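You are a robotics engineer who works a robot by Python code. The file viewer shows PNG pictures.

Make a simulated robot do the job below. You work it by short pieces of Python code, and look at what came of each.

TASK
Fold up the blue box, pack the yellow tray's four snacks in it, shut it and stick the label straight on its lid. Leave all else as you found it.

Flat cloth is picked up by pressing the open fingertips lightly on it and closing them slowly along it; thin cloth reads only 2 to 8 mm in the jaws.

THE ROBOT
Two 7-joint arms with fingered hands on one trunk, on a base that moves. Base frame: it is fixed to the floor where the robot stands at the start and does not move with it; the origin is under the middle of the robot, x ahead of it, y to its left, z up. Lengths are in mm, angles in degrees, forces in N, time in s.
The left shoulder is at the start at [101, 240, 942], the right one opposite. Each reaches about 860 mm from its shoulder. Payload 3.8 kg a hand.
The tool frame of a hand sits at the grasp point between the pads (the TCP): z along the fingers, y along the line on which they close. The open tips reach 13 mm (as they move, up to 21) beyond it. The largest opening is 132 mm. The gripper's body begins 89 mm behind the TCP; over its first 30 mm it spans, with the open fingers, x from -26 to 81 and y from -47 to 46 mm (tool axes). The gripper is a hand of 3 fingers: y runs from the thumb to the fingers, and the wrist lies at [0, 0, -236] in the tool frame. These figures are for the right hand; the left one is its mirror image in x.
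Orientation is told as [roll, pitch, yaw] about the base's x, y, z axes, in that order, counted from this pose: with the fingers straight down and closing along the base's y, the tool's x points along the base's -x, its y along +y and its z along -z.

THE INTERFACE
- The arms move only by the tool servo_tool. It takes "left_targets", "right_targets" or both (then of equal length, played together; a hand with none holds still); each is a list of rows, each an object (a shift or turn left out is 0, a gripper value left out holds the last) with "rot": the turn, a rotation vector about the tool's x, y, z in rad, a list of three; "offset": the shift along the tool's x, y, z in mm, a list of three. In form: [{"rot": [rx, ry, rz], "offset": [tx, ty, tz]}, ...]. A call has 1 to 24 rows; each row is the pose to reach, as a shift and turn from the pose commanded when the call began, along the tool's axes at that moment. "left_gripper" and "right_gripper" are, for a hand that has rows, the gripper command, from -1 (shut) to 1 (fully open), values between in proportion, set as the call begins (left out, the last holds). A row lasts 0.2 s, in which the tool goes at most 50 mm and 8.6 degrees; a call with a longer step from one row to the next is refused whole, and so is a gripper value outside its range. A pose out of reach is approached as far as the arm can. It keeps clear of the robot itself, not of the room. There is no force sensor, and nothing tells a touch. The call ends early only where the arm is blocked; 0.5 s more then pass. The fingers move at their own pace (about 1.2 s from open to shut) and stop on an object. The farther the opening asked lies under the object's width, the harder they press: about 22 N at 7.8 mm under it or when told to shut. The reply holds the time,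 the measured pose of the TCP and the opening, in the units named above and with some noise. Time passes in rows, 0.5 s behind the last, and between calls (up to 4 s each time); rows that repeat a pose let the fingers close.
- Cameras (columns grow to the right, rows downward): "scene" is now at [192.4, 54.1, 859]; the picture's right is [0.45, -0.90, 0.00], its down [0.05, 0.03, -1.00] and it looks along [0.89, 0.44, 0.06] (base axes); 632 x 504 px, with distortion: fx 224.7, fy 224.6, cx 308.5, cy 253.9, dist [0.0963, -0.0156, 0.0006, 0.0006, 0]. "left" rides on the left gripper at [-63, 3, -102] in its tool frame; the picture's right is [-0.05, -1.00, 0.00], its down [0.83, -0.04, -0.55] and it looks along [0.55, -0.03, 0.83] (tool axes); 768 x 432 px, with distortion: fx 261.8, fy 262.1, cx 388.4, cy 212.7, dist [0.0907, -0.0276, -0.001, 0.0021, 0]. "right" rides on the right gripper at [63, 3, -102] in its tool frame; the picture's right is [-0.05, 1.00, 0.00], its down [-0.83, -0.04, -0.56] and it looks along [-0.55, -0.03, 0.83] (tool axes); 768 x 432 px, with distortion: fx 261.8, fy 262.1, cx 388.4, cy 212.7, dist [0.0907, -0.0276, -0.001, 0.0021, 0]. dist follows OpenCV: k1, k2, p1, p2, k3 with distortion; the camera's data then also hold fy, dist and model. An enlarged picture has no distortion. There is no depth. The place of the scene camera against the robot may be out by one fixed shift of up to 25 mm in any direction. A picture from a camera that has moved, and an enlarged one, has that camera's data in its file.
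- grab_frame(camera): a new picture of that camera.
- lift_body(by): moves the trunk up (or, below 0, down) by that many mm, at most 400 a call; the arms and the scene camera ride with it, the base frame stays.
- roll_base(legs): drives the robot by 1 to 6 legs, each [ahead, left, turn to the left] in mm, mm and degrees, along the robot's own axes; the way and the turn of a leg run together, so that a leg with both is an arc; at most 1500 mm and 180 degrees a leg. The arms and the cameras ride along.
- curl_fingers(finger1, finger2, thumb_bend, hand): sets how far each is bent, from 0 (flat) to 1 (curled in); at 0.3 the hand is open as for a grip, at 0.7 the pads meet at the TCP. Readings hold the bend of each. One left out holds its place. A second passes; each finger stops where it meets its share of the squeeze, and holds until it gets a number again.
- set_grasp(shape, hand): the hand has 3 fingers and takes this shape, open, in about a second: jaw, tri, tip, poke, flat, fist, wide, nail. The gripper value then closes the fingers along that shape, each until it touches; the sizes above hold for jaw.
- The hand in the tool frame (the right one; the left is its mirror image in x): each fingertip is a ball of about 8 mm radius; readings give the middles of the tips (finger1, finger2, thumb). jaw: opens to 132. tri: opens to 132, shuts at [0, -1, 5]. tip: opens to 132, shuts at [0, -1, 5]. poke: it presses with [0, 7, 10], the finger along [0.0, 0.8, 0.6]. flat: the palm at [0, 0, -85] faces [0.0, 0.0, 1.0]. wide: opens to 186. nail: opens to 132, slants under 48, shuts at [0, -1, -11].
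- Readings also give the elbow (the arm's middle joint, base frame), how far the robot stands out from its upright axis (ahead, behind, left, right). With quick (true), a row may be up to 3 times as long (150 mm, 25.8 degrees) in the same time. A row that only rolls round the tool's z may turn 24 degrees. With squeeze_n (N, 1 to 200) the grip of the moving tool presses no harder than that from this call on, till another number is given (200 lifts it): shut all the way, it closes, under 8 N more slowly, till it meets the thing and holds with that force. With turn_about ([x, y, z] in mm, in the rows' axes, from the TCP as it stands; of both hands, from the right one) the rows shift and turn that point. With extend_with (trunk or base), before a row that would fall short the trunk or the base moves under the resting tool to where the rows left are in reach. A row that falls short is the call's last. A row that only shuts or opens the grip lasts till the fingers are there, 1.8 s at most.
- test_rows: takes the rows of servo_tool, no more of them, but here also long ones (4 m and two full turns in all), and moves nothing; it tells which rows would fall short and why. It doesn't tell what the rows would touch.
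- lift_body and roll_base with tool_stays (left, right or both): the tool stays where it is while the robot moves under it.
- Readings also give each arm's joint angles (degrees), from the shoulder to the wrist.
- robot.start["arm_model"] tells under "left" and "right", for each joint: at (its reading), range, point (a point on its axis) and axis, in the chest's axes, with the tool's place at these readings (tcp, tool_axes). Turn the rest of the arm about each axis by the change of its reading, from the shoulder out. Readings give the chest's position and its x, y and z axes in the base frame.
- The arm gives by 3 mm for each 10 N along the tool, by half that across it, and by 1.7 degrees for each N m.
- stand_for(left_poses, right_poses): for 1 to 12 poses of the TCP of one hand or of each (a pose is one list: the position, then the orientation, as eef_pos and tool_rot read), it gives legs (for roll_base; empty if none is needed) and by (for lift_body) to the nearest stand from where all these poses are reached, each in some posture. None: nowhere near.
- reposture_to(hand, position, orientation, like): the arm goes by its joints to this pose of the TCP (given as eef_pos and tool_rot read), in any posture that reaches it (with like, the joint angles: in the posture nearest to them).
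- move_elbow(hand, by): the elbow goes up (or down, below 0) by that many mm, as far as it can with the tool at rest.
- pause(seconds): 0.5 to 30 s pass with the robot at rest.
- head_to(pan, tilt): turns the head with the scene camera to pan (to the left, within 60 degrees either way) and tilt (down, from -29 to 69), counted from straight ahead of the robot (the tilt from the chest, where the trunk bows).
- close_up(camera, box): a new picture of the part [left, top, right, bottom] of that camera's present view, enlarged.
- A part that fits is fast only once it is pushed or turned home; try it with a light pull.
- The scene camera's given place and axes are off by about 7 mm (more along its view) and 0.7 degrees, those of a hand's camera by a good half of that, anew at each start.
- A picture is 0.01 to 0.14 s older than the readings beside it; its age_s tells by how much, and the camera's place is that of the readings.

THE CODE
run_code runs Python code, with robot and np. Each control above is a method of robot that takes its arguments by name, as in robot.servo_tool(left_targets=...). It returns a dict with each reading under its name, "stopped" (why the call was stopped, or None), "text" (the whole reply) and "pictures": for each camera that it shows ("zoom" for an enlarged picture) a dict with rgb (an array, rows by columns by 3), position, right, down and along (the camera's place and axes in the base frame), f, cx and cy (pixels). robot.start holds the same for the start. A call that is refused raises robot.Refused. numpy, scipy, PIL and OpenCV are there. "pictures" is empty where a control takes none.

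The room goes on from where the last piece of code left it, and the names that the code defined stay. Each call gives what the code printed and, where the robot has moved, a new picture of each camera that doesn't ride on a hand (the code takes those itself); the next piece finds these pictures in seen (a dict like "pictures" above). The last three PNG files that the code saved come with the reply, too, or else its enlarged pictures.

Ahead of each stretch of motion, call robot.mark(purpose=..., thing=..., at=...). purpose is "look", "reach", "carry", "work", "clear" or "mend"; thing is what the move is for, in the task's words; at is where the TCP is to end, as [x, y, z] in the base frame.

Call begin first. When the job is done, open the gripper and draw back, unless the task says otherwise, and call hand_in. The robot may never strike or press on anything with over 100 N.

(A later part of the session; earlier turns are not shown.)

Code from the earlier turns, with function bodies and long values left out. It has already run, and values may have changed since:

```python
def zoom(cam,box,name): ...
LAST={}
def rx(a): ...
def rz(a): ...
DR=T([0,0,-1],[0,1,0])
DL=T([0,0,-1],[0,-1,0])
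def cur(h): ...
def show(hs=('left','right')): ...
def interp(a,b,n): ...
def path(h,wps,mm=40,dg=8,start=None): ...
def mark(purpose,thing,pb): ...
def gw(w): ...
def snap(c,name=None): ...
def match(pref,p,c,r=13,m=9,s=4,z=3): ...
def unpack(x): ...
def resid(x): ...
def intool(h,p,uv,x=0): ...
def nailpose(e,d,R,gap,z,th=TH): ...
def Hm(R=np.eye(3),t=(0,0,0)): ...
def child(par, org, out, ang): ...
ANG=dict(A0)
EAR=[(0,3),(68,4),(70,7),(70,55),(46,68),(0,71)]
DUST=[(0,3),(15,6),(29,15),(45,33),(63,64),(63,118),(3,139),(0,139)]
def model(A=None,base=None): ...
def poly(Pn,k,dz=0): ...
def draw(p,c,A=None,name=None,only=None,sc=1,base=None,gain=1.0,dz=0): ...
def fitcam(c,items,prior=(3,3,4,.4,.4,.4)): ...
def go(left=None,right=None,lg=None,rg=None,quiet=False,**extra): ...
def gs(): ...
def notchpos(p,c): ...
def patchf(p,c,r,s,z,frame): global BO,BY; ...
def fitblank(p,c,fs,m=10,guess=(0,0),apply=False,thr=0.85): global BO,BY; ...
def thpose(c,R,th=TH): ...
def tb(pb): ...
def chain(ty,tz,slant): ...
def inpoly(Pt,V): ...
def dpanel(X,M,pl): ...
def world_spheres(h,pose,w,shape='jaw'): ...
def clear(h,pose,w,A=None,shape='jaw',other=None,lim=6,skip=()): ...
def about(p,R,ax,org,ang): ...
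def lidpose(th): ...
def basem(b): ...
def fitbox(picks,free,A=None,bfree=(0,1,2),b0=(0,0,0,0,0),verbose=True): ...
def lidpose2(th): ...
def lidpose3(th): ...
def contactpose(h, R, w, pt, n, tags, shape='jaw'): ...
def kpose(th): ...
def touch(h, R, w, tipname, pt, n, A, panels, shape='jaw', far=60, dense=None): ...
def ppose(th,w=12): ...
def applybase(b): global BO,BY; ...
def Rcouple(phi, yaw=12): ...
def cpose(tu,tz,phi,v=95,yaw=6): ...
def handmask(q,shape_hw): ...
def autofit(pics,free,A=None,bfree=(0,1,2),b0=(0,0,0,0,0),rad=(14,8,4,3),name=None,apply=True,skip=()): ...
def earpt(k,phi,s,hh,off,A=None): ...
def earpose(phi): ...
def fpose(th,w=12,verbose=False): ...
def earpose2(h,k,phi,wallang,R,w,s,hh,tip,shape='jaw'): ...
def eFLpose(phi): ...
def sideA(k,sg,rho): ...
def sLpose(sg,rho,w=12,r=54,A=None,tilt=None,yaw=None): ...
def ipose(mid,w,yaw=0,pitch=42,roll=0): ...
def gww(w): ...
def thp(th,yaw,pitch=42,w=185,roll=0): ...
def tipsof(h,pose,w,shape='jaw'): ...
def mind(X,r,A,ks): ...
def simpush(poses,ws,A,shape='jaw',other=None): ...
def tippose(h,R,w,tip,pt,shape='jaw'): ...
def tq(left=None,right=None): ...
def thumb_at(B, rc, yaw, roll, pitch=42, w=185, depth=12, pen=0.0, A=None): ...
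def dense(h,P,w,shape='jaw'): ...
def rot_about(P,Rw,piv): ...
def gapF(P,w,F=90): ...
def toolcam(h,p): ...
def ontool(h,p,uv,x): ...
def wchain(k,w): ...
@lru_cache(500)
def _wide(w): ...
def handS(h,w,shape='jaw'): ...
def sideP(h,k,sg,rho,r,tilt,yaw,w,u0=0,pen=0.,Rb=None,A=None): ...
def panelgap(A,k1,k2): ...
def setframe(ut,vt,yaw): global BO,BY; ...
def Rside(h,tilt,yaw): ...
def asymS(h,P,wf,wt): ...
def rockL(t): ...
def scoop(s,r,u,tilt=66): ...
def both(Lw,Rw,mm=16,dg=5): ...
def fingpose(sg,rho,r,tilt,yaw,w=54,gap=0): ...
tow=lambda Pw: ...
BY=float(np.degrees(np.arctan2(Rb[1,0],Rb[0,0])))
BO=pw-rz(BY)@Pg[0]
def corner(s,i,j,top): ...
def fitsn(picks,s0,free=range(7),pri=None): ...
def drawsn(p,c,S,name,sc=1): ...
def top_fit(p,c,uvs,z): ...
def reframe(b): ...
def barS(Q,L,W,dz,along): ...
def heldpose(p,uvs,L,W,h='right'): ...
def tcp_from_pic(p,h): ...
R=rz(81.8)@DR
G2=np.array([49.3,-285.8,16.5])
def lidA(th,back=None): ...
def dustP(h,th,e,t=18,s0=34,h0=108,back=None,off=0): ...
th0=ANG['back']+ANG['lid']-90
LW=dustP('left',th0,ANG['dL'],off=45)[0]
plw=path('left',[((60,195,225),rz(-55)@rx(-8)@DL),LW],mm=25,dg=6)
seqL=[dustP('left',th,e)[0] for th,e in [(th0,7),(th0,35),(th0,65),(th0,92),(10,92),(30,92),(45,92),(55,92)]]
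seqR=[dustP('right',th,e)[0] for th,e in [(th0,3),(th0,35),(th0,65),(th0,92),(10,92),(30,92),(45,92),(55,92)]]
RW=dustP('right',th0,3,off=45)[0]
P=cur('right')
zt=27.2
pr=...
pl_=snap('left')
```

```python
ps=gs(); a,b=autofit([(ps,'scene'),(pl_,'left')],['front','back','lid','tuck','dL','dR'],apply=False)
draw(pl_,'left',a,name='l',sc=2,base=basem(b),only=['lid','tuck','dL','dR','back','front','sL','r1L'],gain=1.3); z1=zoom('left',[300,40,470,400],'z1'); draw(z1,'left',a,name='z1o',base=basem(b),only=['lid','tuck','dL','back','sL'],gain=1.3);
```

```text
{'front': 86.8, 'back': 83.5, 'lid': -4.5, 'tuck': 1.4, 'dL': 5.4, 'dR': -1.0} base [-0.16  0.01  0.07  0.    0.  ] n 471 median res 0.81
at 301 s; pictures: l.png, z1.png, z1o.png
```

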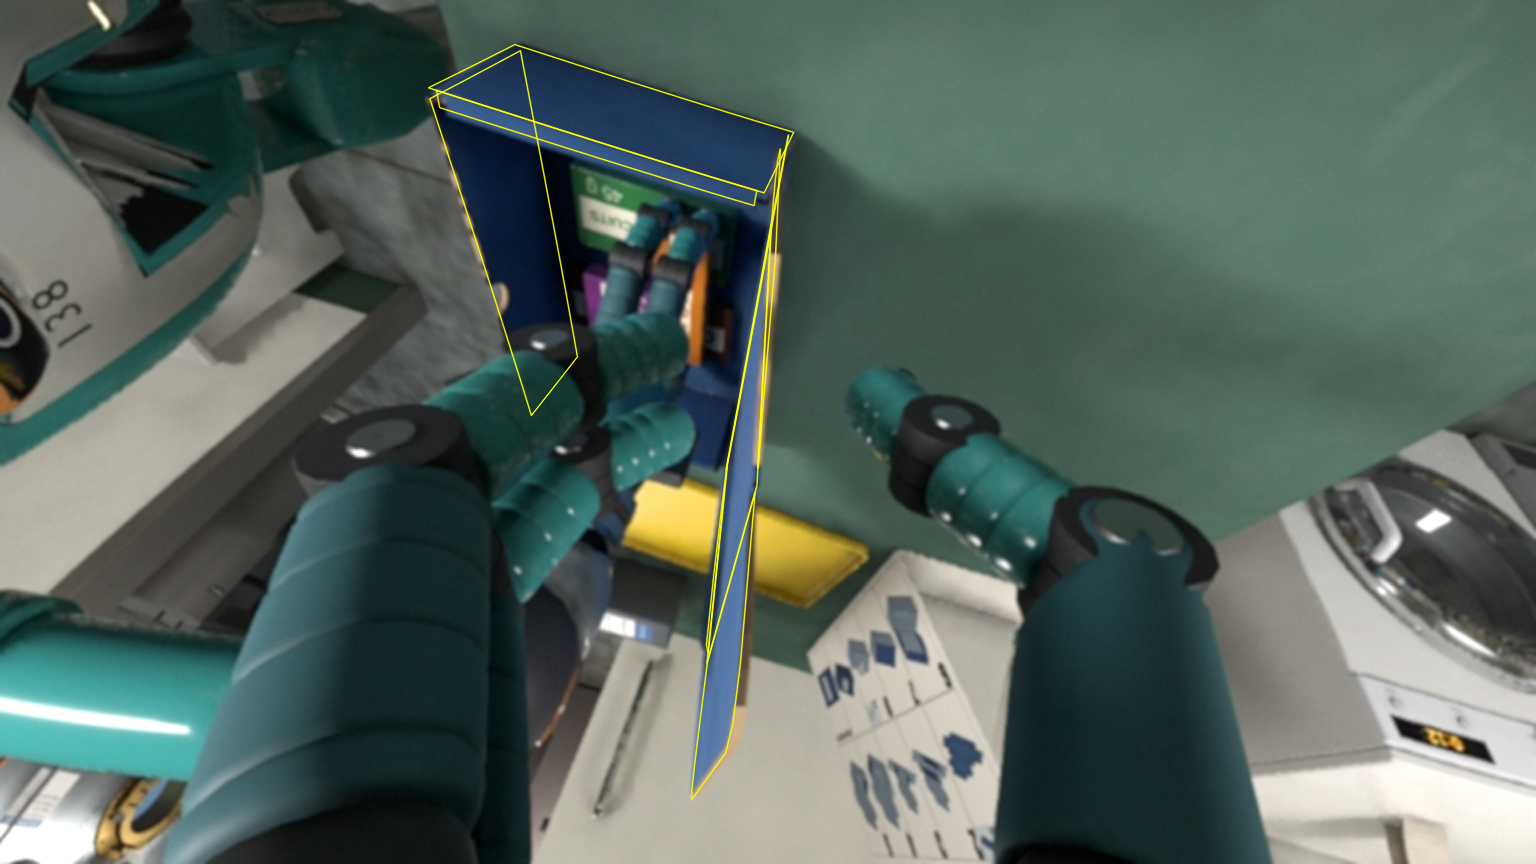

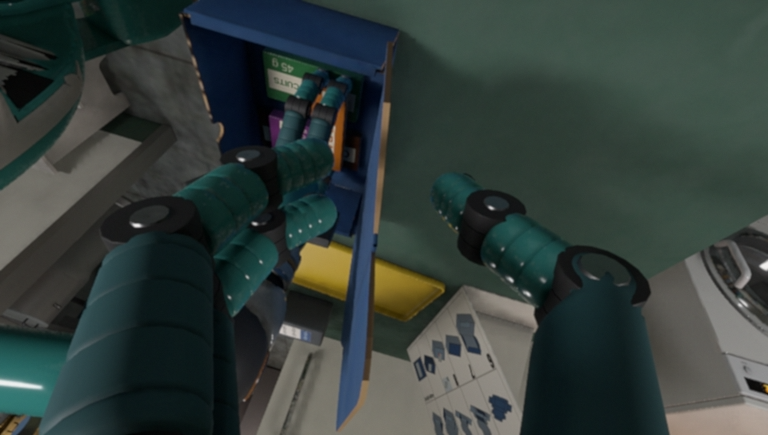

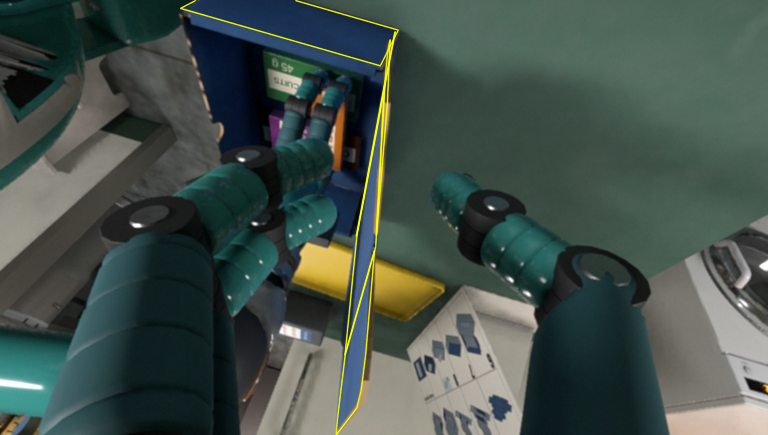

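```python
import inspect
ANG.update(a)
print(ANG, BO, BY, th0)
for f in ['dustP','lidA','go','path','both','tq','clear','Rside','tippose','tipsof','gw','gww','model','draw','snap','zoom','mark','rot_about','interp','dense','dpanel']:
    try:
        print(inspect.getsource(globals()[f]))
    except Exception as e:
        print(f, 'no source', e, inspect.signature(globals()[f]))
show()
```

```text
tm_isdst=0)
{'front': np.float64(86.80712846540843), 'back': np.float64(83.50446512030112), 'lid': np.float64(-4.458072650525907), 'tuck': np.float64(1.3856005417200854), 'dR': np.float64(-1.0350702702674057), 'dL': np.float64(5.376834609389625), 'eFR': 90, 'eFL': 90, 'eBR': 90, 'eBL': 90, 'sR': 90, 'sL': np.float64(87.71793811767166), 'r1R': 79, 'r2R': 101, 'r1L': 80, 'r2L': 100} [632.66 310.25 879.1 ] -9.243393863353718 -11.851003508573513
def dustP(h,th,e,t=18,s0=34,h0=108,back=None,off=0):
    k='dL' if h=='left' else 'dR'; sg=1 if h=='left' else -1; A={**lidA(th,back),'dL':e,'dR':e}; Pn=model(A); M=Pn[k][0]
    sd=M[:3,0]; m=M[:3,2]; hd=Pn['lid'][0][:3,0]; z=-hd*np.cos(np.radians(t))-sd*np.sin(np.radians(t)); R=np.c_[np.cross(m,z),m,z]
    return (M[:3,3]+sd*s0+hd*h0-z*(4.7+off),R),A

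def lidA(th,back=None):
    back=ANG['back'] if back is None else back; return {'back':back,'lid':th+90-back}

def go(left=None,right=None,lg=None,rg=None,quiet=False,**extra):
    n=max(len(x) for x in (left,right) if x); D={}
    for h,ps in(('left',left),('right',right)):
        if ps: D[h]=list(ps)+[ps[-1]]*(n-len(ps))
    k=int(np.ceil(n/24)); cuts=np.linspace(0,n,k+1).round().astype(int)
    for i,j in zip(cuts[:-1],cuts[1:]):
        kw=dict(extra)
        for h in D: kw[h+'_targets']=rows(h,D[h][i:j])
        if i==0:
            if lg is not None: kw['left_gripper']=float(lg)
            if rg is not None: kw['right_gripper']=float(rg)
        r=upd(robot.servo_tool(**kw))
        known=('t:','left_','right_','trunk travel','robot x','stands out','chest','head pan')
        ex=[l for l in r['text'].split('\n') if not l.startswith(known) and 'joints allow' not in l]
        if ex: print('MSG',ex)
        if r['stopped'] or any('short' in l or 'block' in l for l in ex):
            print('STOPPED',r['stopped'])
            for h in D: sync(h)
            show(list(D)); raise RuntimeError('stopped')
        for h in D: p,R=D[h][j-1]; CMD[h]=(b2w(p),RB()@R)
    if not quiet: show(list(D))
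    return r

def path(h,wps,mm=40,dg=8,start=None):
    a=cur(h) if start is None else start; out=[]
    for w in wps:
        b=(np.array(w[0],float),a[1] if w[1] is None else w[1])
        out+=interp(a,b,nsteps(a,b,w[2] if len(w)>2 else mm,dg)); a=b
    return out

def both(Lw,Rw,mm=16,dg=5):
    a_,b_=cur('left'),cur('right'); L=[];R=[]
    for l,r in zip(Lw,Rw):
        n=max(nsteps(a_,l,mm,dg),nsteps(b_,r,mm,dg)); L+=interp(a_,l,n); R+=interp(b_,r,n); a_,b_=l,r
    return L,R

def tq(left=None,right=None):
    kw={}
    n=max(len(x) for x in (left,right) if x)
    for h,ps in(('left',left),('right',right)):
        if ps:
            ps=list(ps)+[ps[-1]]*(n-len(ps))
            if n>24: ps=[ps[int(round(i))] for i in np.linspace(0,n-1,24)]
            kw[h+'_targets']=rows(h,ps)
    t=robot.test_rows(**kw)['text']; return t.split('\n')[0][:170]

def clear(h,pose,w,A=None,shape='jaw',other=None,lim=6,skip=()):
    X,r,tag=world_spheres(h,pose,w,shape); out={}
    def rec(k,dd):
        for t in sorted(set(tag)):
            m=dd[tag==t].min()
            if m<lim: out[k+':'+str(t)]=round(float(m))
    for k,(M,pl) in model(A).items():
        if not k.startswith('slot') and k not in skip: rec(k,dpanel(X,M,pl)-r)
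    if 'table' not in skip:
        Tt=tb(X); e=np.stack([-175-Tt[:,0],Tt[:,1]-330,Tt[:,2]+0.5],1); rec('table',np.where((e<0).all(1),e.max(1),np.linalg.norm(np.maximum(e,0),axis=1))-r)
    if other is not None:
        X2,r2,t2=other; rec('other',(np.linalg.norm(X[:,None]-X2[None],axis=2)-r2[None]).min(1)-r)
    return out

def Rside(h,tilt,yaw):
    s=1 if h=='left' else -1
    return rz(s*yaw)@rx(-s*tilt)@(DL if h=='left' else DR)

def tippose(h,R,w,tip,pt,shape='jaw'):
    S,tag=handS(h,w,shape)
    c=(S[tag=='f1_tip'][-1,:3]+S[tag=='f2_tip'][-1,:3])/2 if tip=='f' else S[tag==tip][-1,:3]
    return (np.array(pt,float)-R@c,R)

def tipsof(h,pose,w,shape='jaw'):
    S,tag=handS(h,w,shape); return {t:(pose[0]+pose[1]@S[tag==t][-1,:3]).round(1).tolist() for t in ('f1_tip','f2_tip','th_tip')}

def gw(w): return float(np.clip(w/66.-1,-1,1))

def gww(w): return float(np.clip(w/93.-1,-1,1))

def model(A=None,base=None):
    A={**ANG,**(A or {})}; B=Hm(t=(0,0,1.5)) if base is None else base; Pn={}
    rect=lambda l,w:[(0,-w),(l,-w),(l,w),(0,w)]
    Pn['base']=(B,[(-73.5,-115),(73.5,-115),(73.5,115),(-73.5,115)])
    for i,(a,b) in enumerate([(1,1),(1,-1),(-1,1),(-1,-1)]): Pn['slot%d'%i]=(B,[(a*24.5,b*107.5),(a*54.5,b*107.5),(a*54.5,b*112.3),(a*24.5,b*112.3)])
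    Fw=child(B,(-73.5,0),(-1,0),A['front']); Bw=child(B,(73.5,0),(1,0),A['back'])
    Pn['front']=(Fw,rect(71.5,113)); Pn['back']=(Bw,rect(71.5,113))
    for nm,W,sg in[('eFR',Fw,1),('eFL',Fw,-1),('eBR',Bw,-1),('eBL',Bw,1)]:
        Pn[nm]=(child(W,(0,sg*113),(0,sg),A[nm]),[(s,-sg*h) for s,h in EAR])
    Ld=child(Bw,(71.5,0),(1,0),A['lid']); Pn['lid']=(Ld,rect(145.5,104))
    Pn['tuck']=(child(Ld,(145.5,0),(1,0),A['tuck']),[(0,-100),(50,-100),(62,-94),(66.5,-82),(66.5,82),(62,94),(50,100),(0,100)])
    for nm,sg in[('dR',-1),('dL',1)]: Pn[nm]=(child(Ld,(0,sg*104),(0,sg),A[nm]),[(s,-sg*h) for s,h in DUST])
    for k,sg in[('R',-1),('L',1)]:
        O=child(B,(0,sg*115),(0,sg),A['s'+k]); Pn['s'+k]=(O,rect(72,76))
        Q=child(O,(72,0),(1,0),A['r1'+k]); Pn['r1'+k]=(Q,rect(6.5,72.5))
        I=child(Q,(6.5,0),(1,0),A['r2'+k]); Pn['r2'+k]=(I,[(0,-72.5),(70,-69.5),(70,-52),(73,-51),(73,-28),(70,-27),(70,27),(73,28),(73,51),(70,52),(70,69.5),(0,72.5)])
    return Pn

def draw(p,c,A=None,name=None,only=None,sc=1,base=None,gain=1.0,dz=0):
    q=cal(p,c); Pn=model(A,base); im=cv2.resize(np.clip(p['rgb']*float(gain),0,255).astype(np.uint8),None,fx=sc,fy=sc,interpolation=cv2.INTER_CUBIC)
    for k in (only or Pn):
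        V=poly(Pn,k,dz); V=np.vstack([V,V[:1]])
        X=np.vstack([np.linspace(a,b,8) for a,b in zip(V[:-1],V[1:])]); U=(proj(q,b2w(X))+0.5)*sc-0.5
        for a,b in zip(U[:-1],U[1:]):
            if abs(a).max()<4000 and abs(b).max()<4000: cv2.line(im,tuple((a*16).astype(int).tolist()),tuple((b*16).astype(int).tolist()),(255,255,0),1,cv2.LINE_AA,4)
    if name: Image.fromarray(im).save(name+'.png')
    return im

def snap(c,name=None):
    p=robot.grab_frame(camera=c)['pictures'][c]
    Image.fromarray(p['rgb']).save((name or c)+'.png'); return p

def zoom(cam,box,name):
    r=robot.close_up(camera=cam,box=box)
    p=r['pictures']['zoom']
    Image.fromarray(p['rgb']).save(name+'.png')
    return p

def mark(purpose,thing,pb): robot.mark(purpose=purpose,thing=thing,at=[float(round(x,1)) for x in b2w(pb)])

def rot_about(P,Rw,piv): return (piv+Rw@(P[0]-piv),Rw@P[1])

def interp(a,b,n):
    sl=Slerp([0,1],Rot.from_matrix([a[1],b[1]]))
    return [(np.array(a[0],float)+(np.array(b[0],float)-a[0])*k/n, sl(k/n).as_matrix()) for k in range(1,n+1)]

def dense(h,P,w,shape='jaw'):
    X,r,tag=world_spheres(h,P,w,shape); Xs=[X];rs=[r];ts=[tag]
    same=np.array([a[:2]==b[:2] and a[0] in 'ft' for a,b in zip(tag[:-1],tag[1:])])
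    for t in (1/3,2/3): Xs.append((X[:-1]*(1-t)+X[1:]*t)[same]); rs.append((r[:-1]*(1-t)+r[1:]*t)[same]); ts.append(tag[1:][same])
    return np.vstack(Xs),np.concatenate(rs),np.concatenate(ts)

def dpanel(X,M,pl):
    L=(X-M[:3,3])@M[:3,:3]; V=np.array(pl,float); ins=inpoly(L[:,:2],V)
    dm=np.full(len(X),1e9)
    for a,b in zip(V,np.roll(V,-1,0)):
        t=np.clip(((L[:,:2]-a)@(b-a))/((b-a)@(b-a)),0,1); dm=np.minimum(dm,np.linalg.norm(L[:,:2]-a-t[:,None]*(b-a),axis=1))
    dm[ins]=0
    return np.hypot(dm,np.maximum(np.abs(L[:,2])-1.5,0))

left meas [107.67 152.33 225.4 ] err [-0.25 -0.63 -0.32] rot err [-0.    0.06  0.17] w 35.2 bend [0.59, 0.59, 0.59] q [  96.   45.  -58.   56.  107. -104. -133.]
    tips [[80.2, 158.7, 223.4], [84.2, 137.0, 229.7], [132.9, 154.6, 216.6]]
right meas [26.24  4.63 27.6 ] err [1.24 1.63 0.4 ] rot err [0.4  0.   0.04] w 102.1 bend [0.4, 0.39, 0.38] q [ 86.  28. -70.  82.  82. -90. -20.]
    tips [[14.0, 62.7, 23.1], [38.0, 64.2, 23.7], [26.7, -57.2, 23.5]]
at 301 s; pictures: none, as the robot has not moved
```

```python
ps=snap('scene'); pl=snap('left'); pr=snap('right')
draw(ps,'scene',name='scene',sc=2); draw(pl,'left',name='left',sc=1.5); draw(pr,'right',name='right',sc=1.5)
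print(DUST, EAR)
print(cur('left'),cur('right'))
```

```text
[(0, 3), (15, 6), (29, 15), (45, 33), (63, 64), (63, 118), (3, 139), (0, 139)] [(0, 3), (68, 4), (70, 7), (70, 55), (46, 68), (0, 71)]
(array([107.92, 152.95, 225.72]), array([[ 0.18, -0.97, -0.16],
       [-0.94, -0.13, -0.31],
       [ 0.28,  0.2 , -0.94]])) (array([25. ,  3. , 27.2]), array([[-1., -0.,  0.],
       [ 0.,  1.,  0.],
       [ 0.,  0., -1.]]))
at 301 s; pictures: scene.png, left.png, right.png
```

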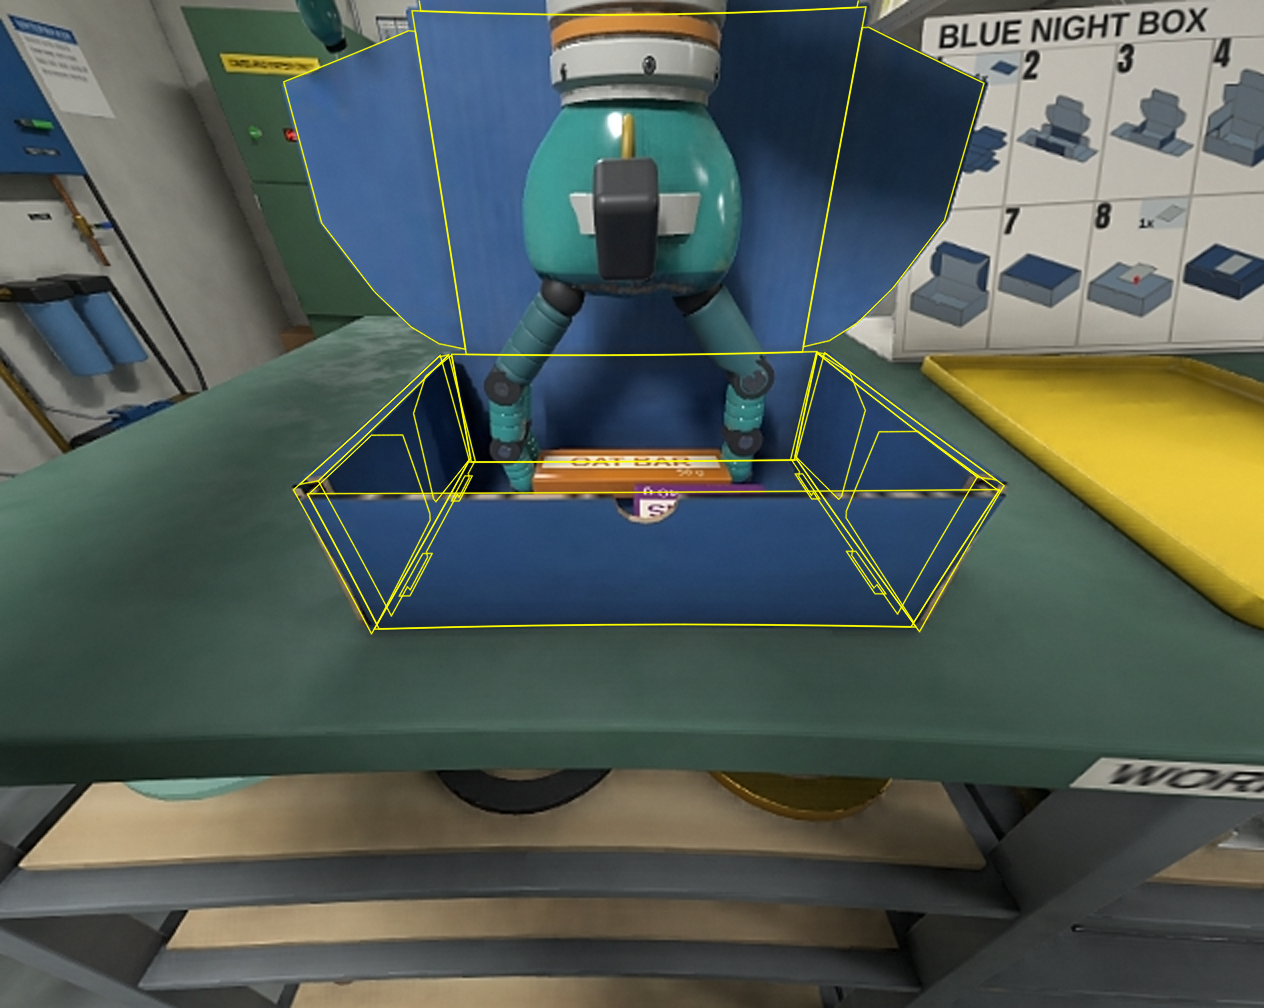

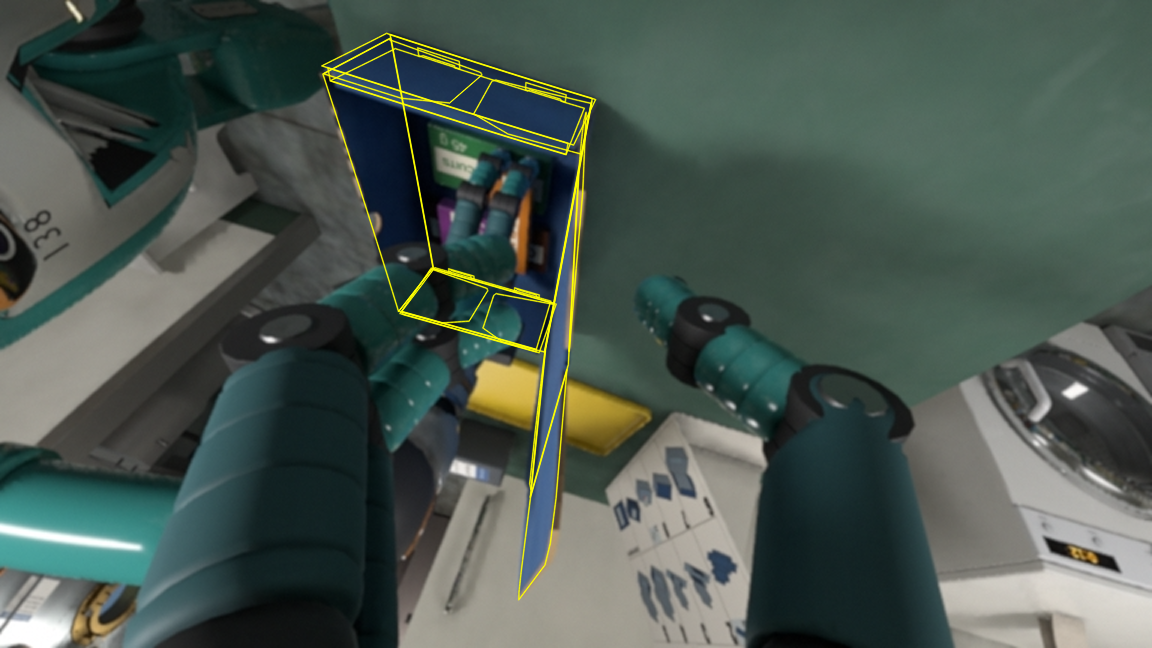

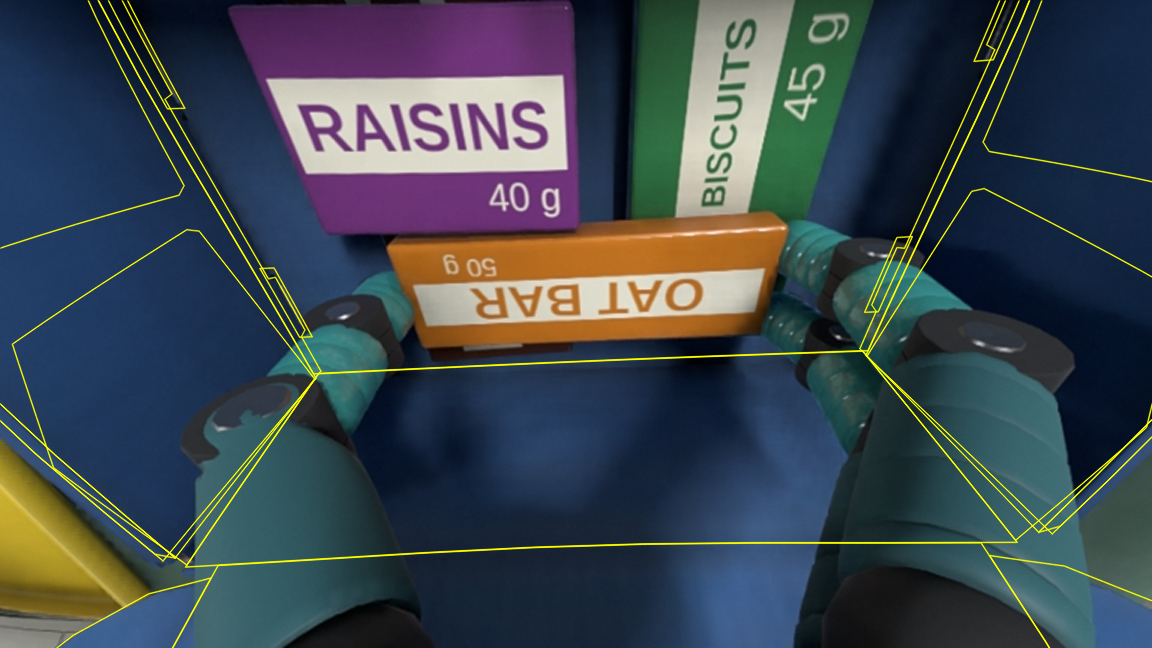

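```python
th0=ANG['back']+ANG['lid']-90; print(th0)
ANG['dR']=0.5
RW,_=dustP('right',th0,ANG['dR'],off=45); RG,_=dustP('right',th0,ANG['dR'])
LG,_=dustP('left',th0,ANG['dL']); LW2,_=dustP('left',th0,ANG['dL'],off=45)
print(RW,RG,LG,LW2)
p0,R0=cur('right')
mid=interp((p0,R0),RW,10)
W=[(p0+[0,0,14],R0,7),(p0+[0,0,90],R0,25),((20,-70,190),mid[2][1],35),((55,-150,238),mid[7][1],35),(RW[0],RW[1],25)]
P=path('right',W,dg=8.4)
print(len(P))
oth=world_spheres('left',cur('left'),35,'jaw')
for i,q in enumerate(P):
    w=118 if i<7 else max(36,118-(i-6)*18)
    print(i,q[0].round(),w,clear('right',q,w,other=oth,lim=14))
print(tq(right=P))
```

```text
-10.953607530224787
(array([ 110.67, -153.36,  225.06]), array([[-0.07, -0.98, -0.18],
       [-0.95,  0.01,  0.31],
       [-0.3 ,  0.19, -0.93]])) (array([ 102.66, -139.45,  183.02]), array([[-0.07, -0.98, -0.18],
       [-0.95,  0.01,  0.31],
       [-0.3 ,  0.19, -0.93]])) (array([ 99.7 , 139.3 , 183.59]), array([[ 0.15, -0.98, -0.15],
       [-0.95, -0.09, -0.31],
       [ 0.29,  0.19, -0.94]])) (array([106.55, 153.14, 225.86]), array([[ 0.15, -0.98, -0.15],
       [-0.95, -0.09, -0.31],
       [ 0.29,  0.19, -0.94]]))
19
0 [25.  3. 34.] 118 {'lid:body': 12}
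1 [25.  3. 41.] 118 {'lid:body': 13}
2 [25.  3. 60.] 118 {}
3 [25.  3. 79.] 118 {}
4 [25.  3. 98.] 118 {}
5 [ 25.   3. 117.] 118 {}
6 [ 24. -15. 135.] 118 {}
7 [ 23. -34. 154.] 100 {}
8 [ 21. -52. 172.] 82 {}
9 [ 20. -70. 190.] 64 {}
10 [ 26. -83. 198.] 46 {}
11 [ 32. -97. 206.] 36 {}
12 [  38. -110.  214.] 36 {}
13 [  43. -123.  222.] 36 {}
14 [  49. -137.  230.] 36 {}
15 [  55. -150.  238.] 36 {}
16 [  74. -151.  234.] 36 {}
17 [  92. -152.  229.] 36 {}
18 [ 111. -153.  225.] 36 {}
every row is in reach
at 301 s; pictures: scene
```

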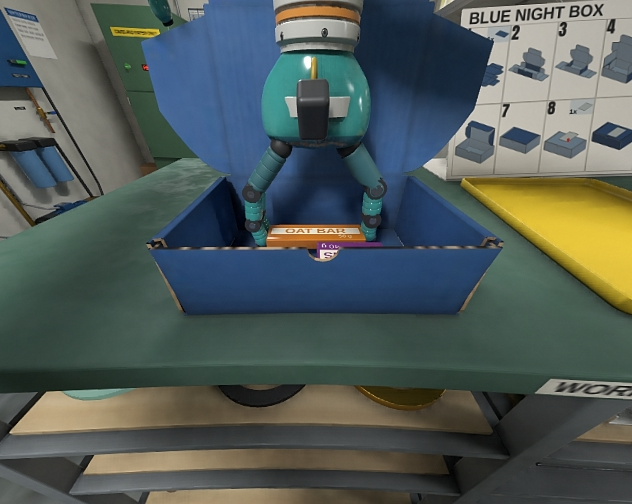

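```python
for w in (118,80):
    print([clear('right',q,w,lim=8) for q in P[6:14]])
mark('clear','oat bar',P[5][0])
go(right=[cur('right')]*2+P[:6],rg=gww(120),quiet=True)
mark('reach','right dust flap of the lid',RW[0])
go(right=P[6:],rg=gww(36),squeeze_n=200)
ps=snap('scene'); pr=snap('right'); pl=snap('left')
draw(ps,'scene',name='scene',sc=2); draw(pr,'right',name='right',sc=1.5); draw(pl,'left',name='left',sc=1.5)
```

```text
[{}, {}, {}, {}, {}, {}, {'dR:th_tip': 7}, {'dR:th_tip': 5}]
[{}, {}, {}, {}, {}, {}, {}, {}]
right meas [ 110.01 -151.54  224.3 ] err [-0.66  1.81 -0.76] rot err [0.15 0.28 0.26] w 36.0 bend [0.59, 0.59, 0.59] q [  95.   42.  -53.   50.  103. -108. -144.]
    tips [[82.8, -160.9, 220.7], [85.3, -137.6, 228.1], [136.1, -150.9, 215.3]]
at 307 s; pictures: scene, scene.png, right.png, left.png
```

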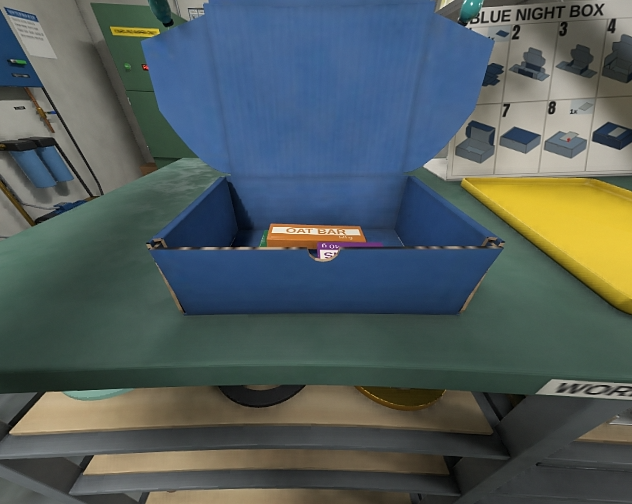

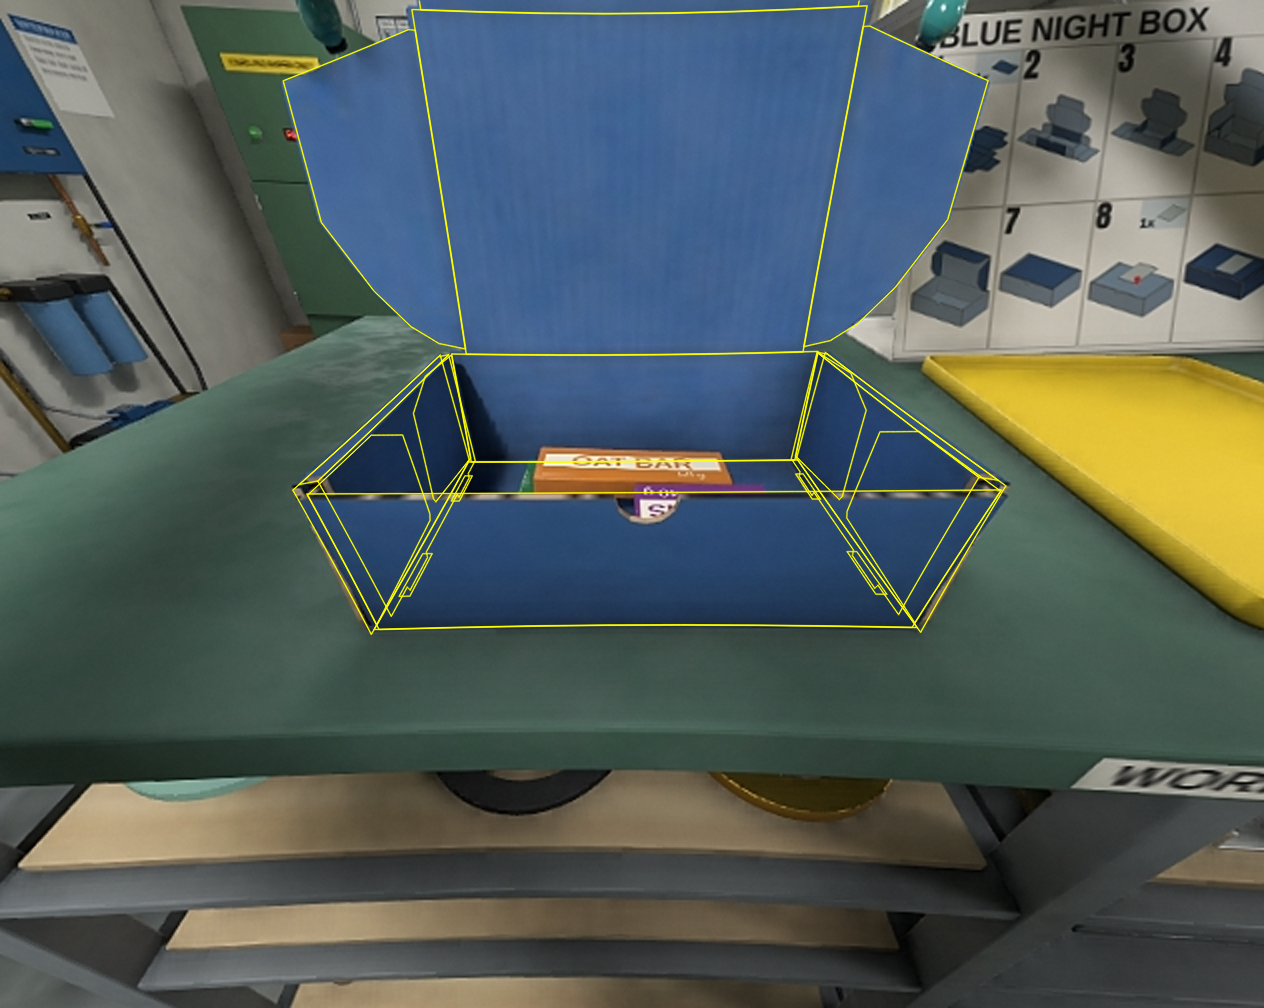

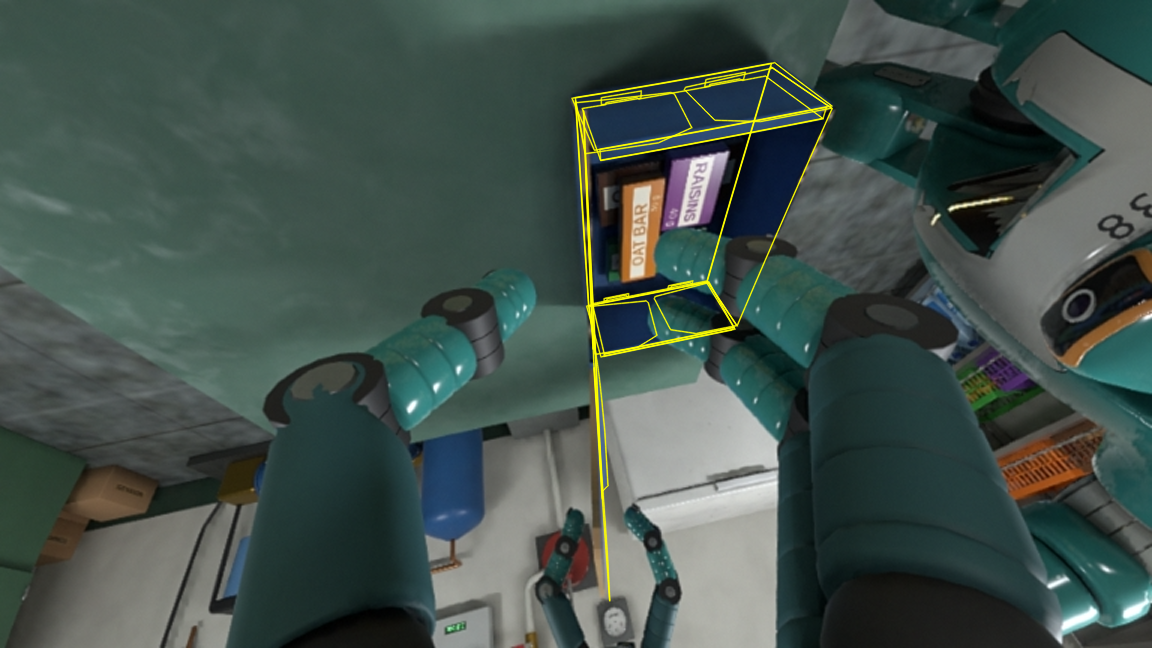

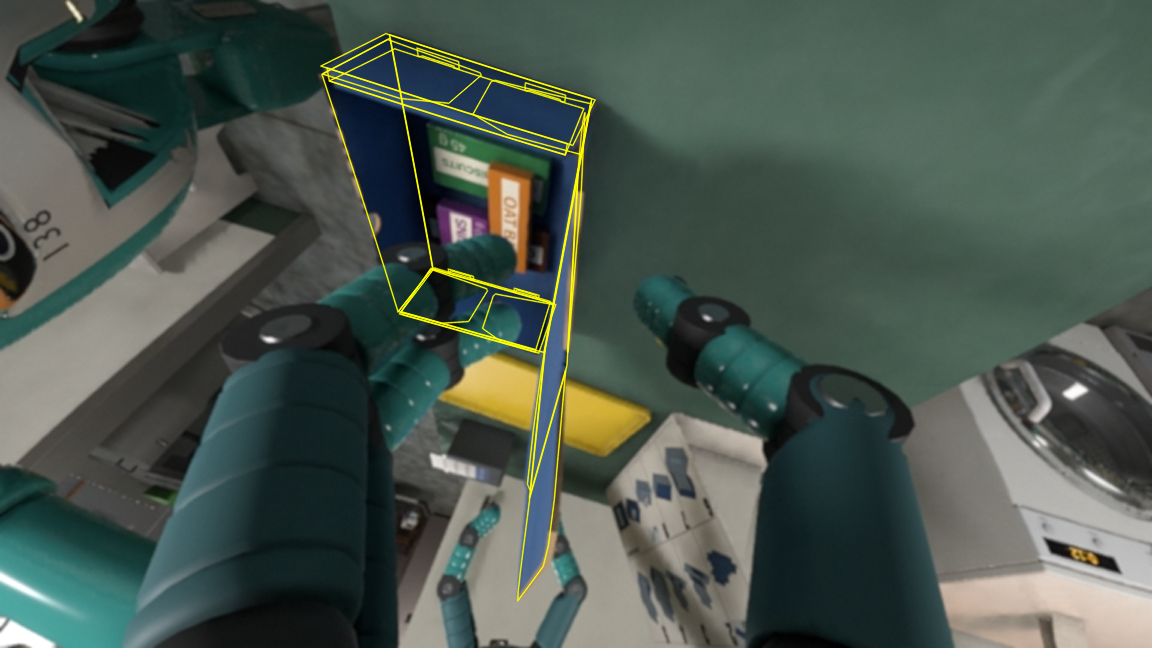

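```python
a2,b2=autofit([(ps,'scene'),(pl,'left'),(pr,'right')],['back','lid','dL','dR','tuck','front'],bfree=True,apply=False) if False else (None,None)
def dseq(S):
    L=[];R=[]
    for th,eL,eR in S:
        L.append(dustP('left',th,eL)[0]); R.append(dustP('right',th,eR)[0])
    return L,R
S=[(th0+(0-th0)*k/15*1.0,ANG['dL']+(92-ANG['dL'])*k/15,ANG['dR']+(92-ANG['dR'])*k/15) for k in range(1,16)]+[(t,92,92) for t in np.arange(5,51,5)]
L,R=dseq(S)
for (th,eL,eR),l,r in zip(S,L,R):
    A={**lidA(th),'dL':eL,'dR':eR}
    oth=world_spheres('left',l,2,'jaw')
    print(round(th),round(eL),l[0].round(),clear('left',l,2,A,skip=('dL',),lim=10),clear('right',r,2,A,other=oth,skip=('dR',),lim=10))
print(tq(L,R))
```

```text
-10 11 [ 95. 139. 184.] {} {}
-9 17 [ 90. 138. 185.] {} {}
-9 23 [ 85. 137. 186.] {} {}
-8 28 [ 81. 135. 186.] {} {}
-7 34 [ 76. 133. 187.] {} {}
-7 40 [ 72. 131. 187.] {} {}
-6 46 [ 68. 129. 187.] {} {}
-5 52 [ 64. 126. 187.] {} {}
-4 57 [ 60. 123. 187.] {} {}
-4 63 [ 57. 120. 187.] {} {}
-3 69 [ 54. 117. 187.] {} {}
-2 75 [ 52. 113. 186.] {} {}
-1 80 [ 50. 110. 186.] {} {}
-1 86 [ 48. 106. 185.] {} {}
0 92 [ 46. 103. 185.] {} {}
5 92 [ 36. 103. 181.] {} {}
10 92 [ 27. 103. 177.] {} {}
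15 92 [ 18. 103. 172.] {} {}
20 92 [ 10. 103. 166.] {} {}
25 92 [  2. 103. 159.] {} {}
30 92 [ -5. 103. 152.] {} {}
35 92 [-12. 103. 144.] {} {}
40 92 [-18. 103. 136.] {} {}
45 92 [-23. 103. 127.] {} {}
50 92 [-27. 103. 118.] {} {}
every row is in reach
at 307 s; pictures: scene
```

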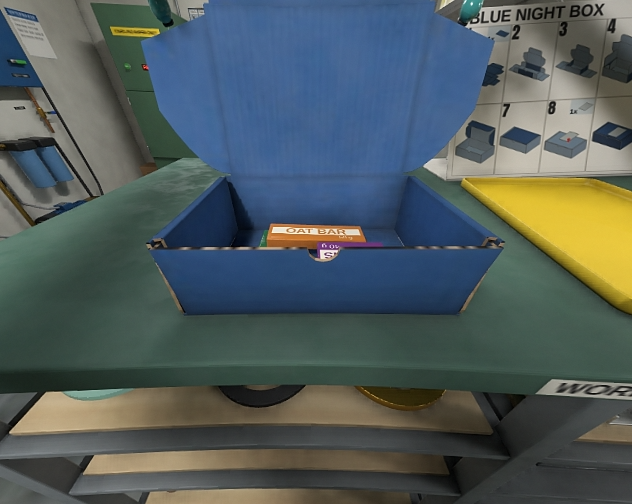

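```python
mark('reach','dust flaps of the lid',RG[0])
L,R=both([LG],[RG],mm=15)
go(L,R,quiet=True)
go([LG]*4,[RG]*4,lg=-1,rg=-1)
ps=snap('scene'); pr=snap('right'); pl=snap('left')
draw(ps,'scene',name='scene',sc=2); draw(pr,'right',name='right',sc=1.5); draw(pl,'left',name='left',sc=1.5)
```

```text
left meas [ 99.78 139.8  183.9 ] err [0.08 0.5  0.31] rot err [-0.11  0.38  0.05] w 0.0 bend [0.7, 0.71, 0.71] q [  92.   46.  -59.   63.  107.  -99. -133.]
    tips [[90.5, 149.6, 177.2], [93.7, 127.2, 184.0], [106.2, 139.8, 179.7]]
right meas [ 103.46 -140.55  182.5 ] err [ 0.81 -1.1  -0.52] rot err [0.05 0.19 0.23] w 0.2 bend [0.71, 0.71, 0.71] q [  90.   42.  -53.   57.  102. -104. -141.]
    tips [[94.4, -150.0, 175.8], [96.2, -127.7, 183.5], [110.8, -140.1, 178.2]]
at 313 s; pictures: scene, scene.png, right.png, left.png
```

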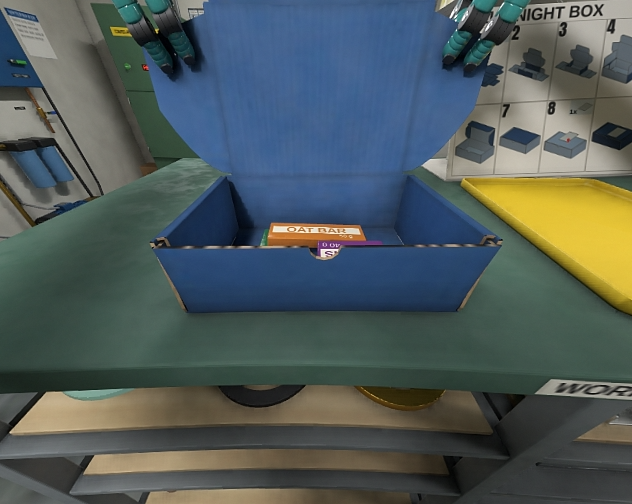

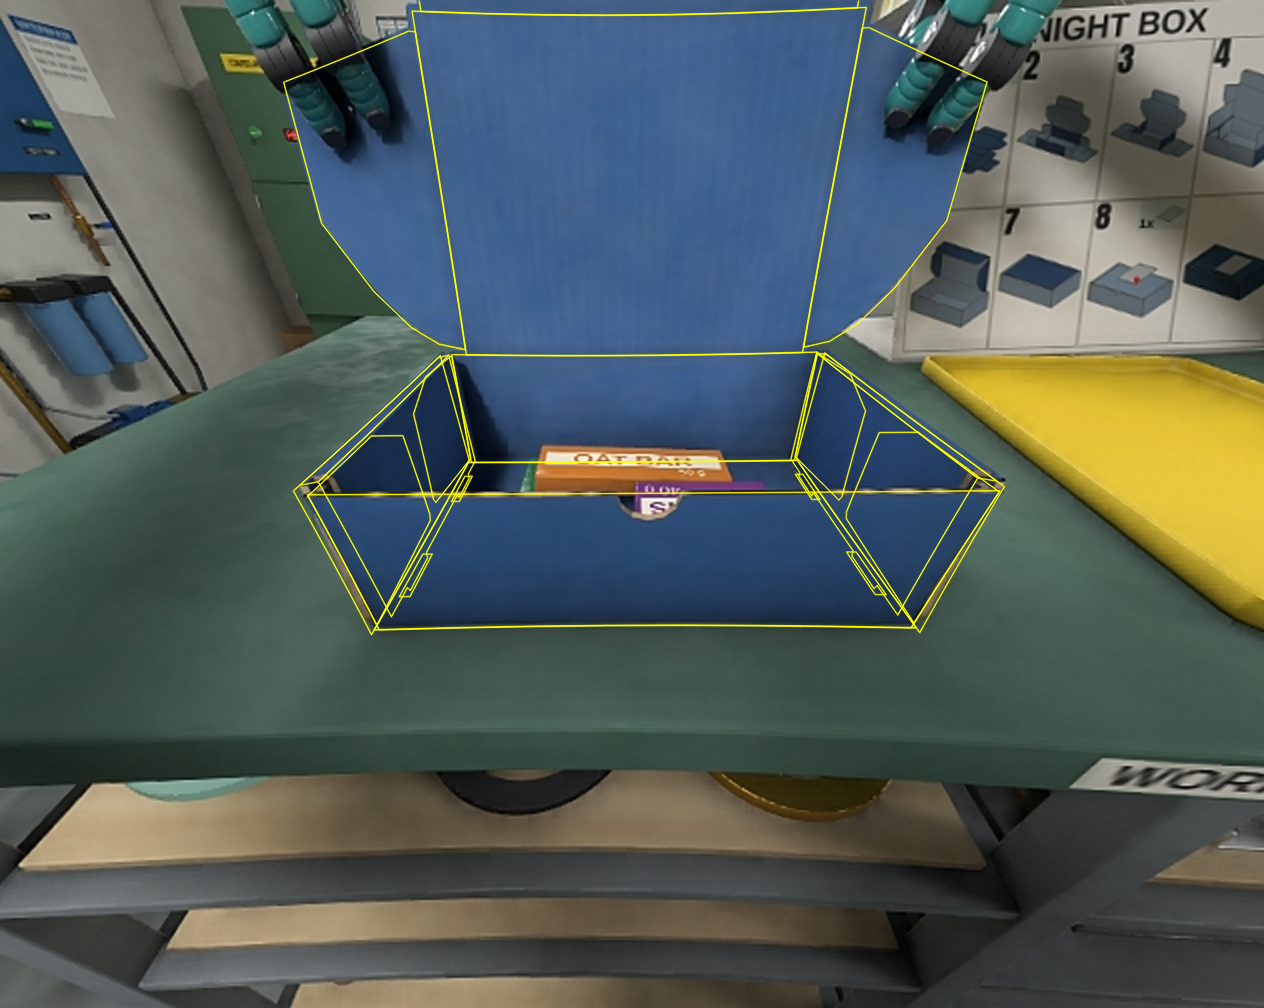

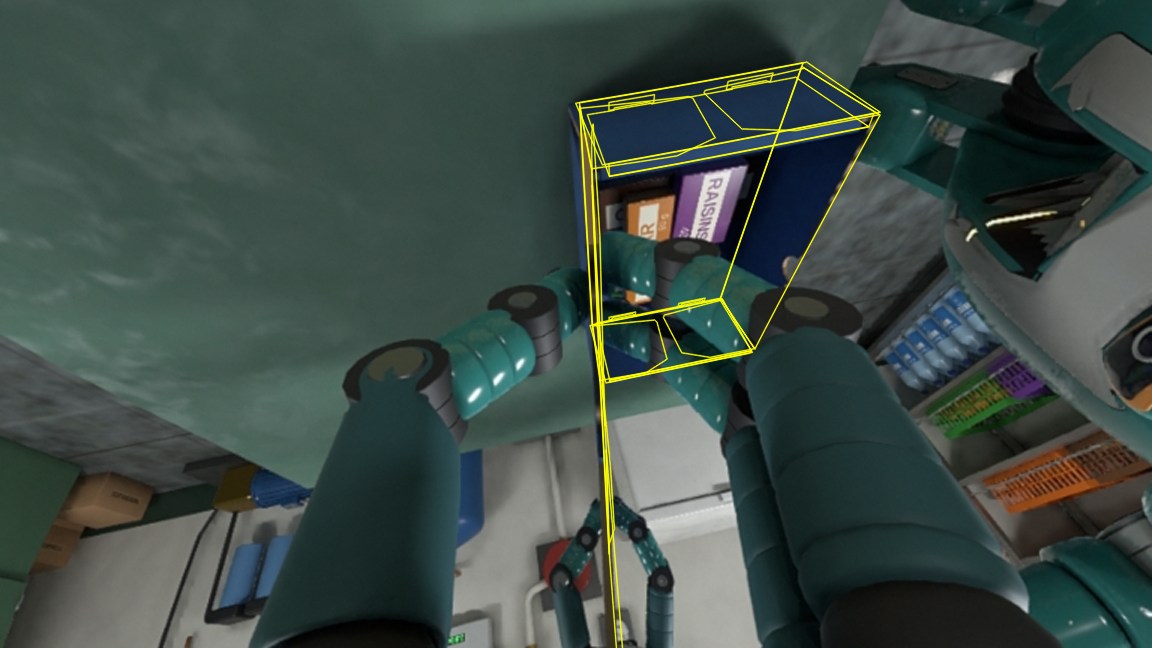

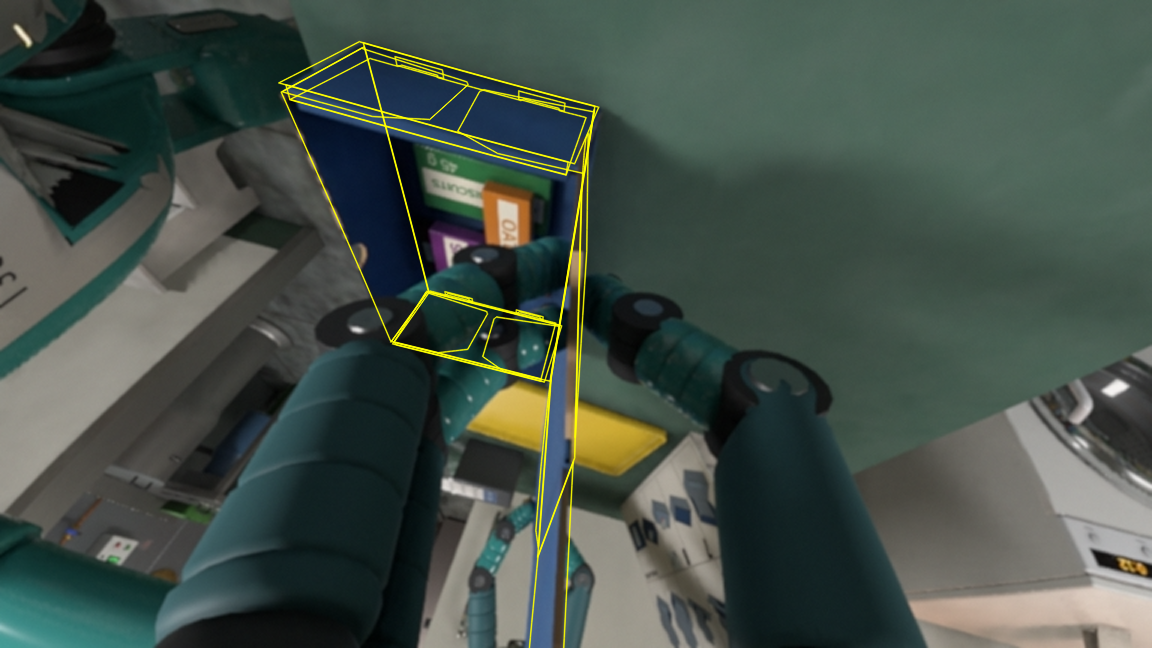

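```python
a2,b2=autofit([(ps,'scene'),(pl,'left'),(pr,'right')],['back','lid','dL','dR','tuck','front'],apply=False,name='fit')
a3,b3=autofit([(ps,'scene'),(pl,'left'),(pr,'right')],['back','lid','dL','dR','tuck','front'],bfree=(0,1,2,3,4),apply=False)
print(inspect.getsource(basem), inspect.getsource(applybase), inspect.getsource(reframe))
```

```text
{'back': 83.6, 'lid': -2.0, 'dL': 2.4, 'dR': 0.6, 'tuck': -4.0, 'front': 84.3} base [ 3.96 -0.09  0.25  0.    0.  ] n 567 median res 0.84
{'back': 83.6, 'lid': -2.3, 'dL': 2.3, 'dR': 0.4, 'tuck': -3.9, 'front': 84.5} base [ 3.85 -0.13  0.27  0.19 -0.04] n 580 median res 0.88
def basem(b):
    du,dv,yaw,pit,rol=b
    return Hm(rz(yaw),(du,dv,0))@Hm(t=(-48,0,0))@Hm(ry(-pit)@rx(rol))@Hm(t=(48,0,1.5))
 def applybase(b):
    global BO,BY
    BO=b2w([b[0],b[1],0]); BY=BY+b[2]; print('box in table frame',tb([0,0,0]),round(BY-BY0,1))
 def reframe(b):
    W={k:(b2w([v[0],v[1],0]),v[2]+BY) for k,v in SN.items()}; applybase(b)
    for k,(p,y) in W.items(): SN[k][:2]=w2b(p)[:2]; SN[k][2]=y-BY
at 313 s; pictures: fit0.png, fit1.png, fit2.png
```

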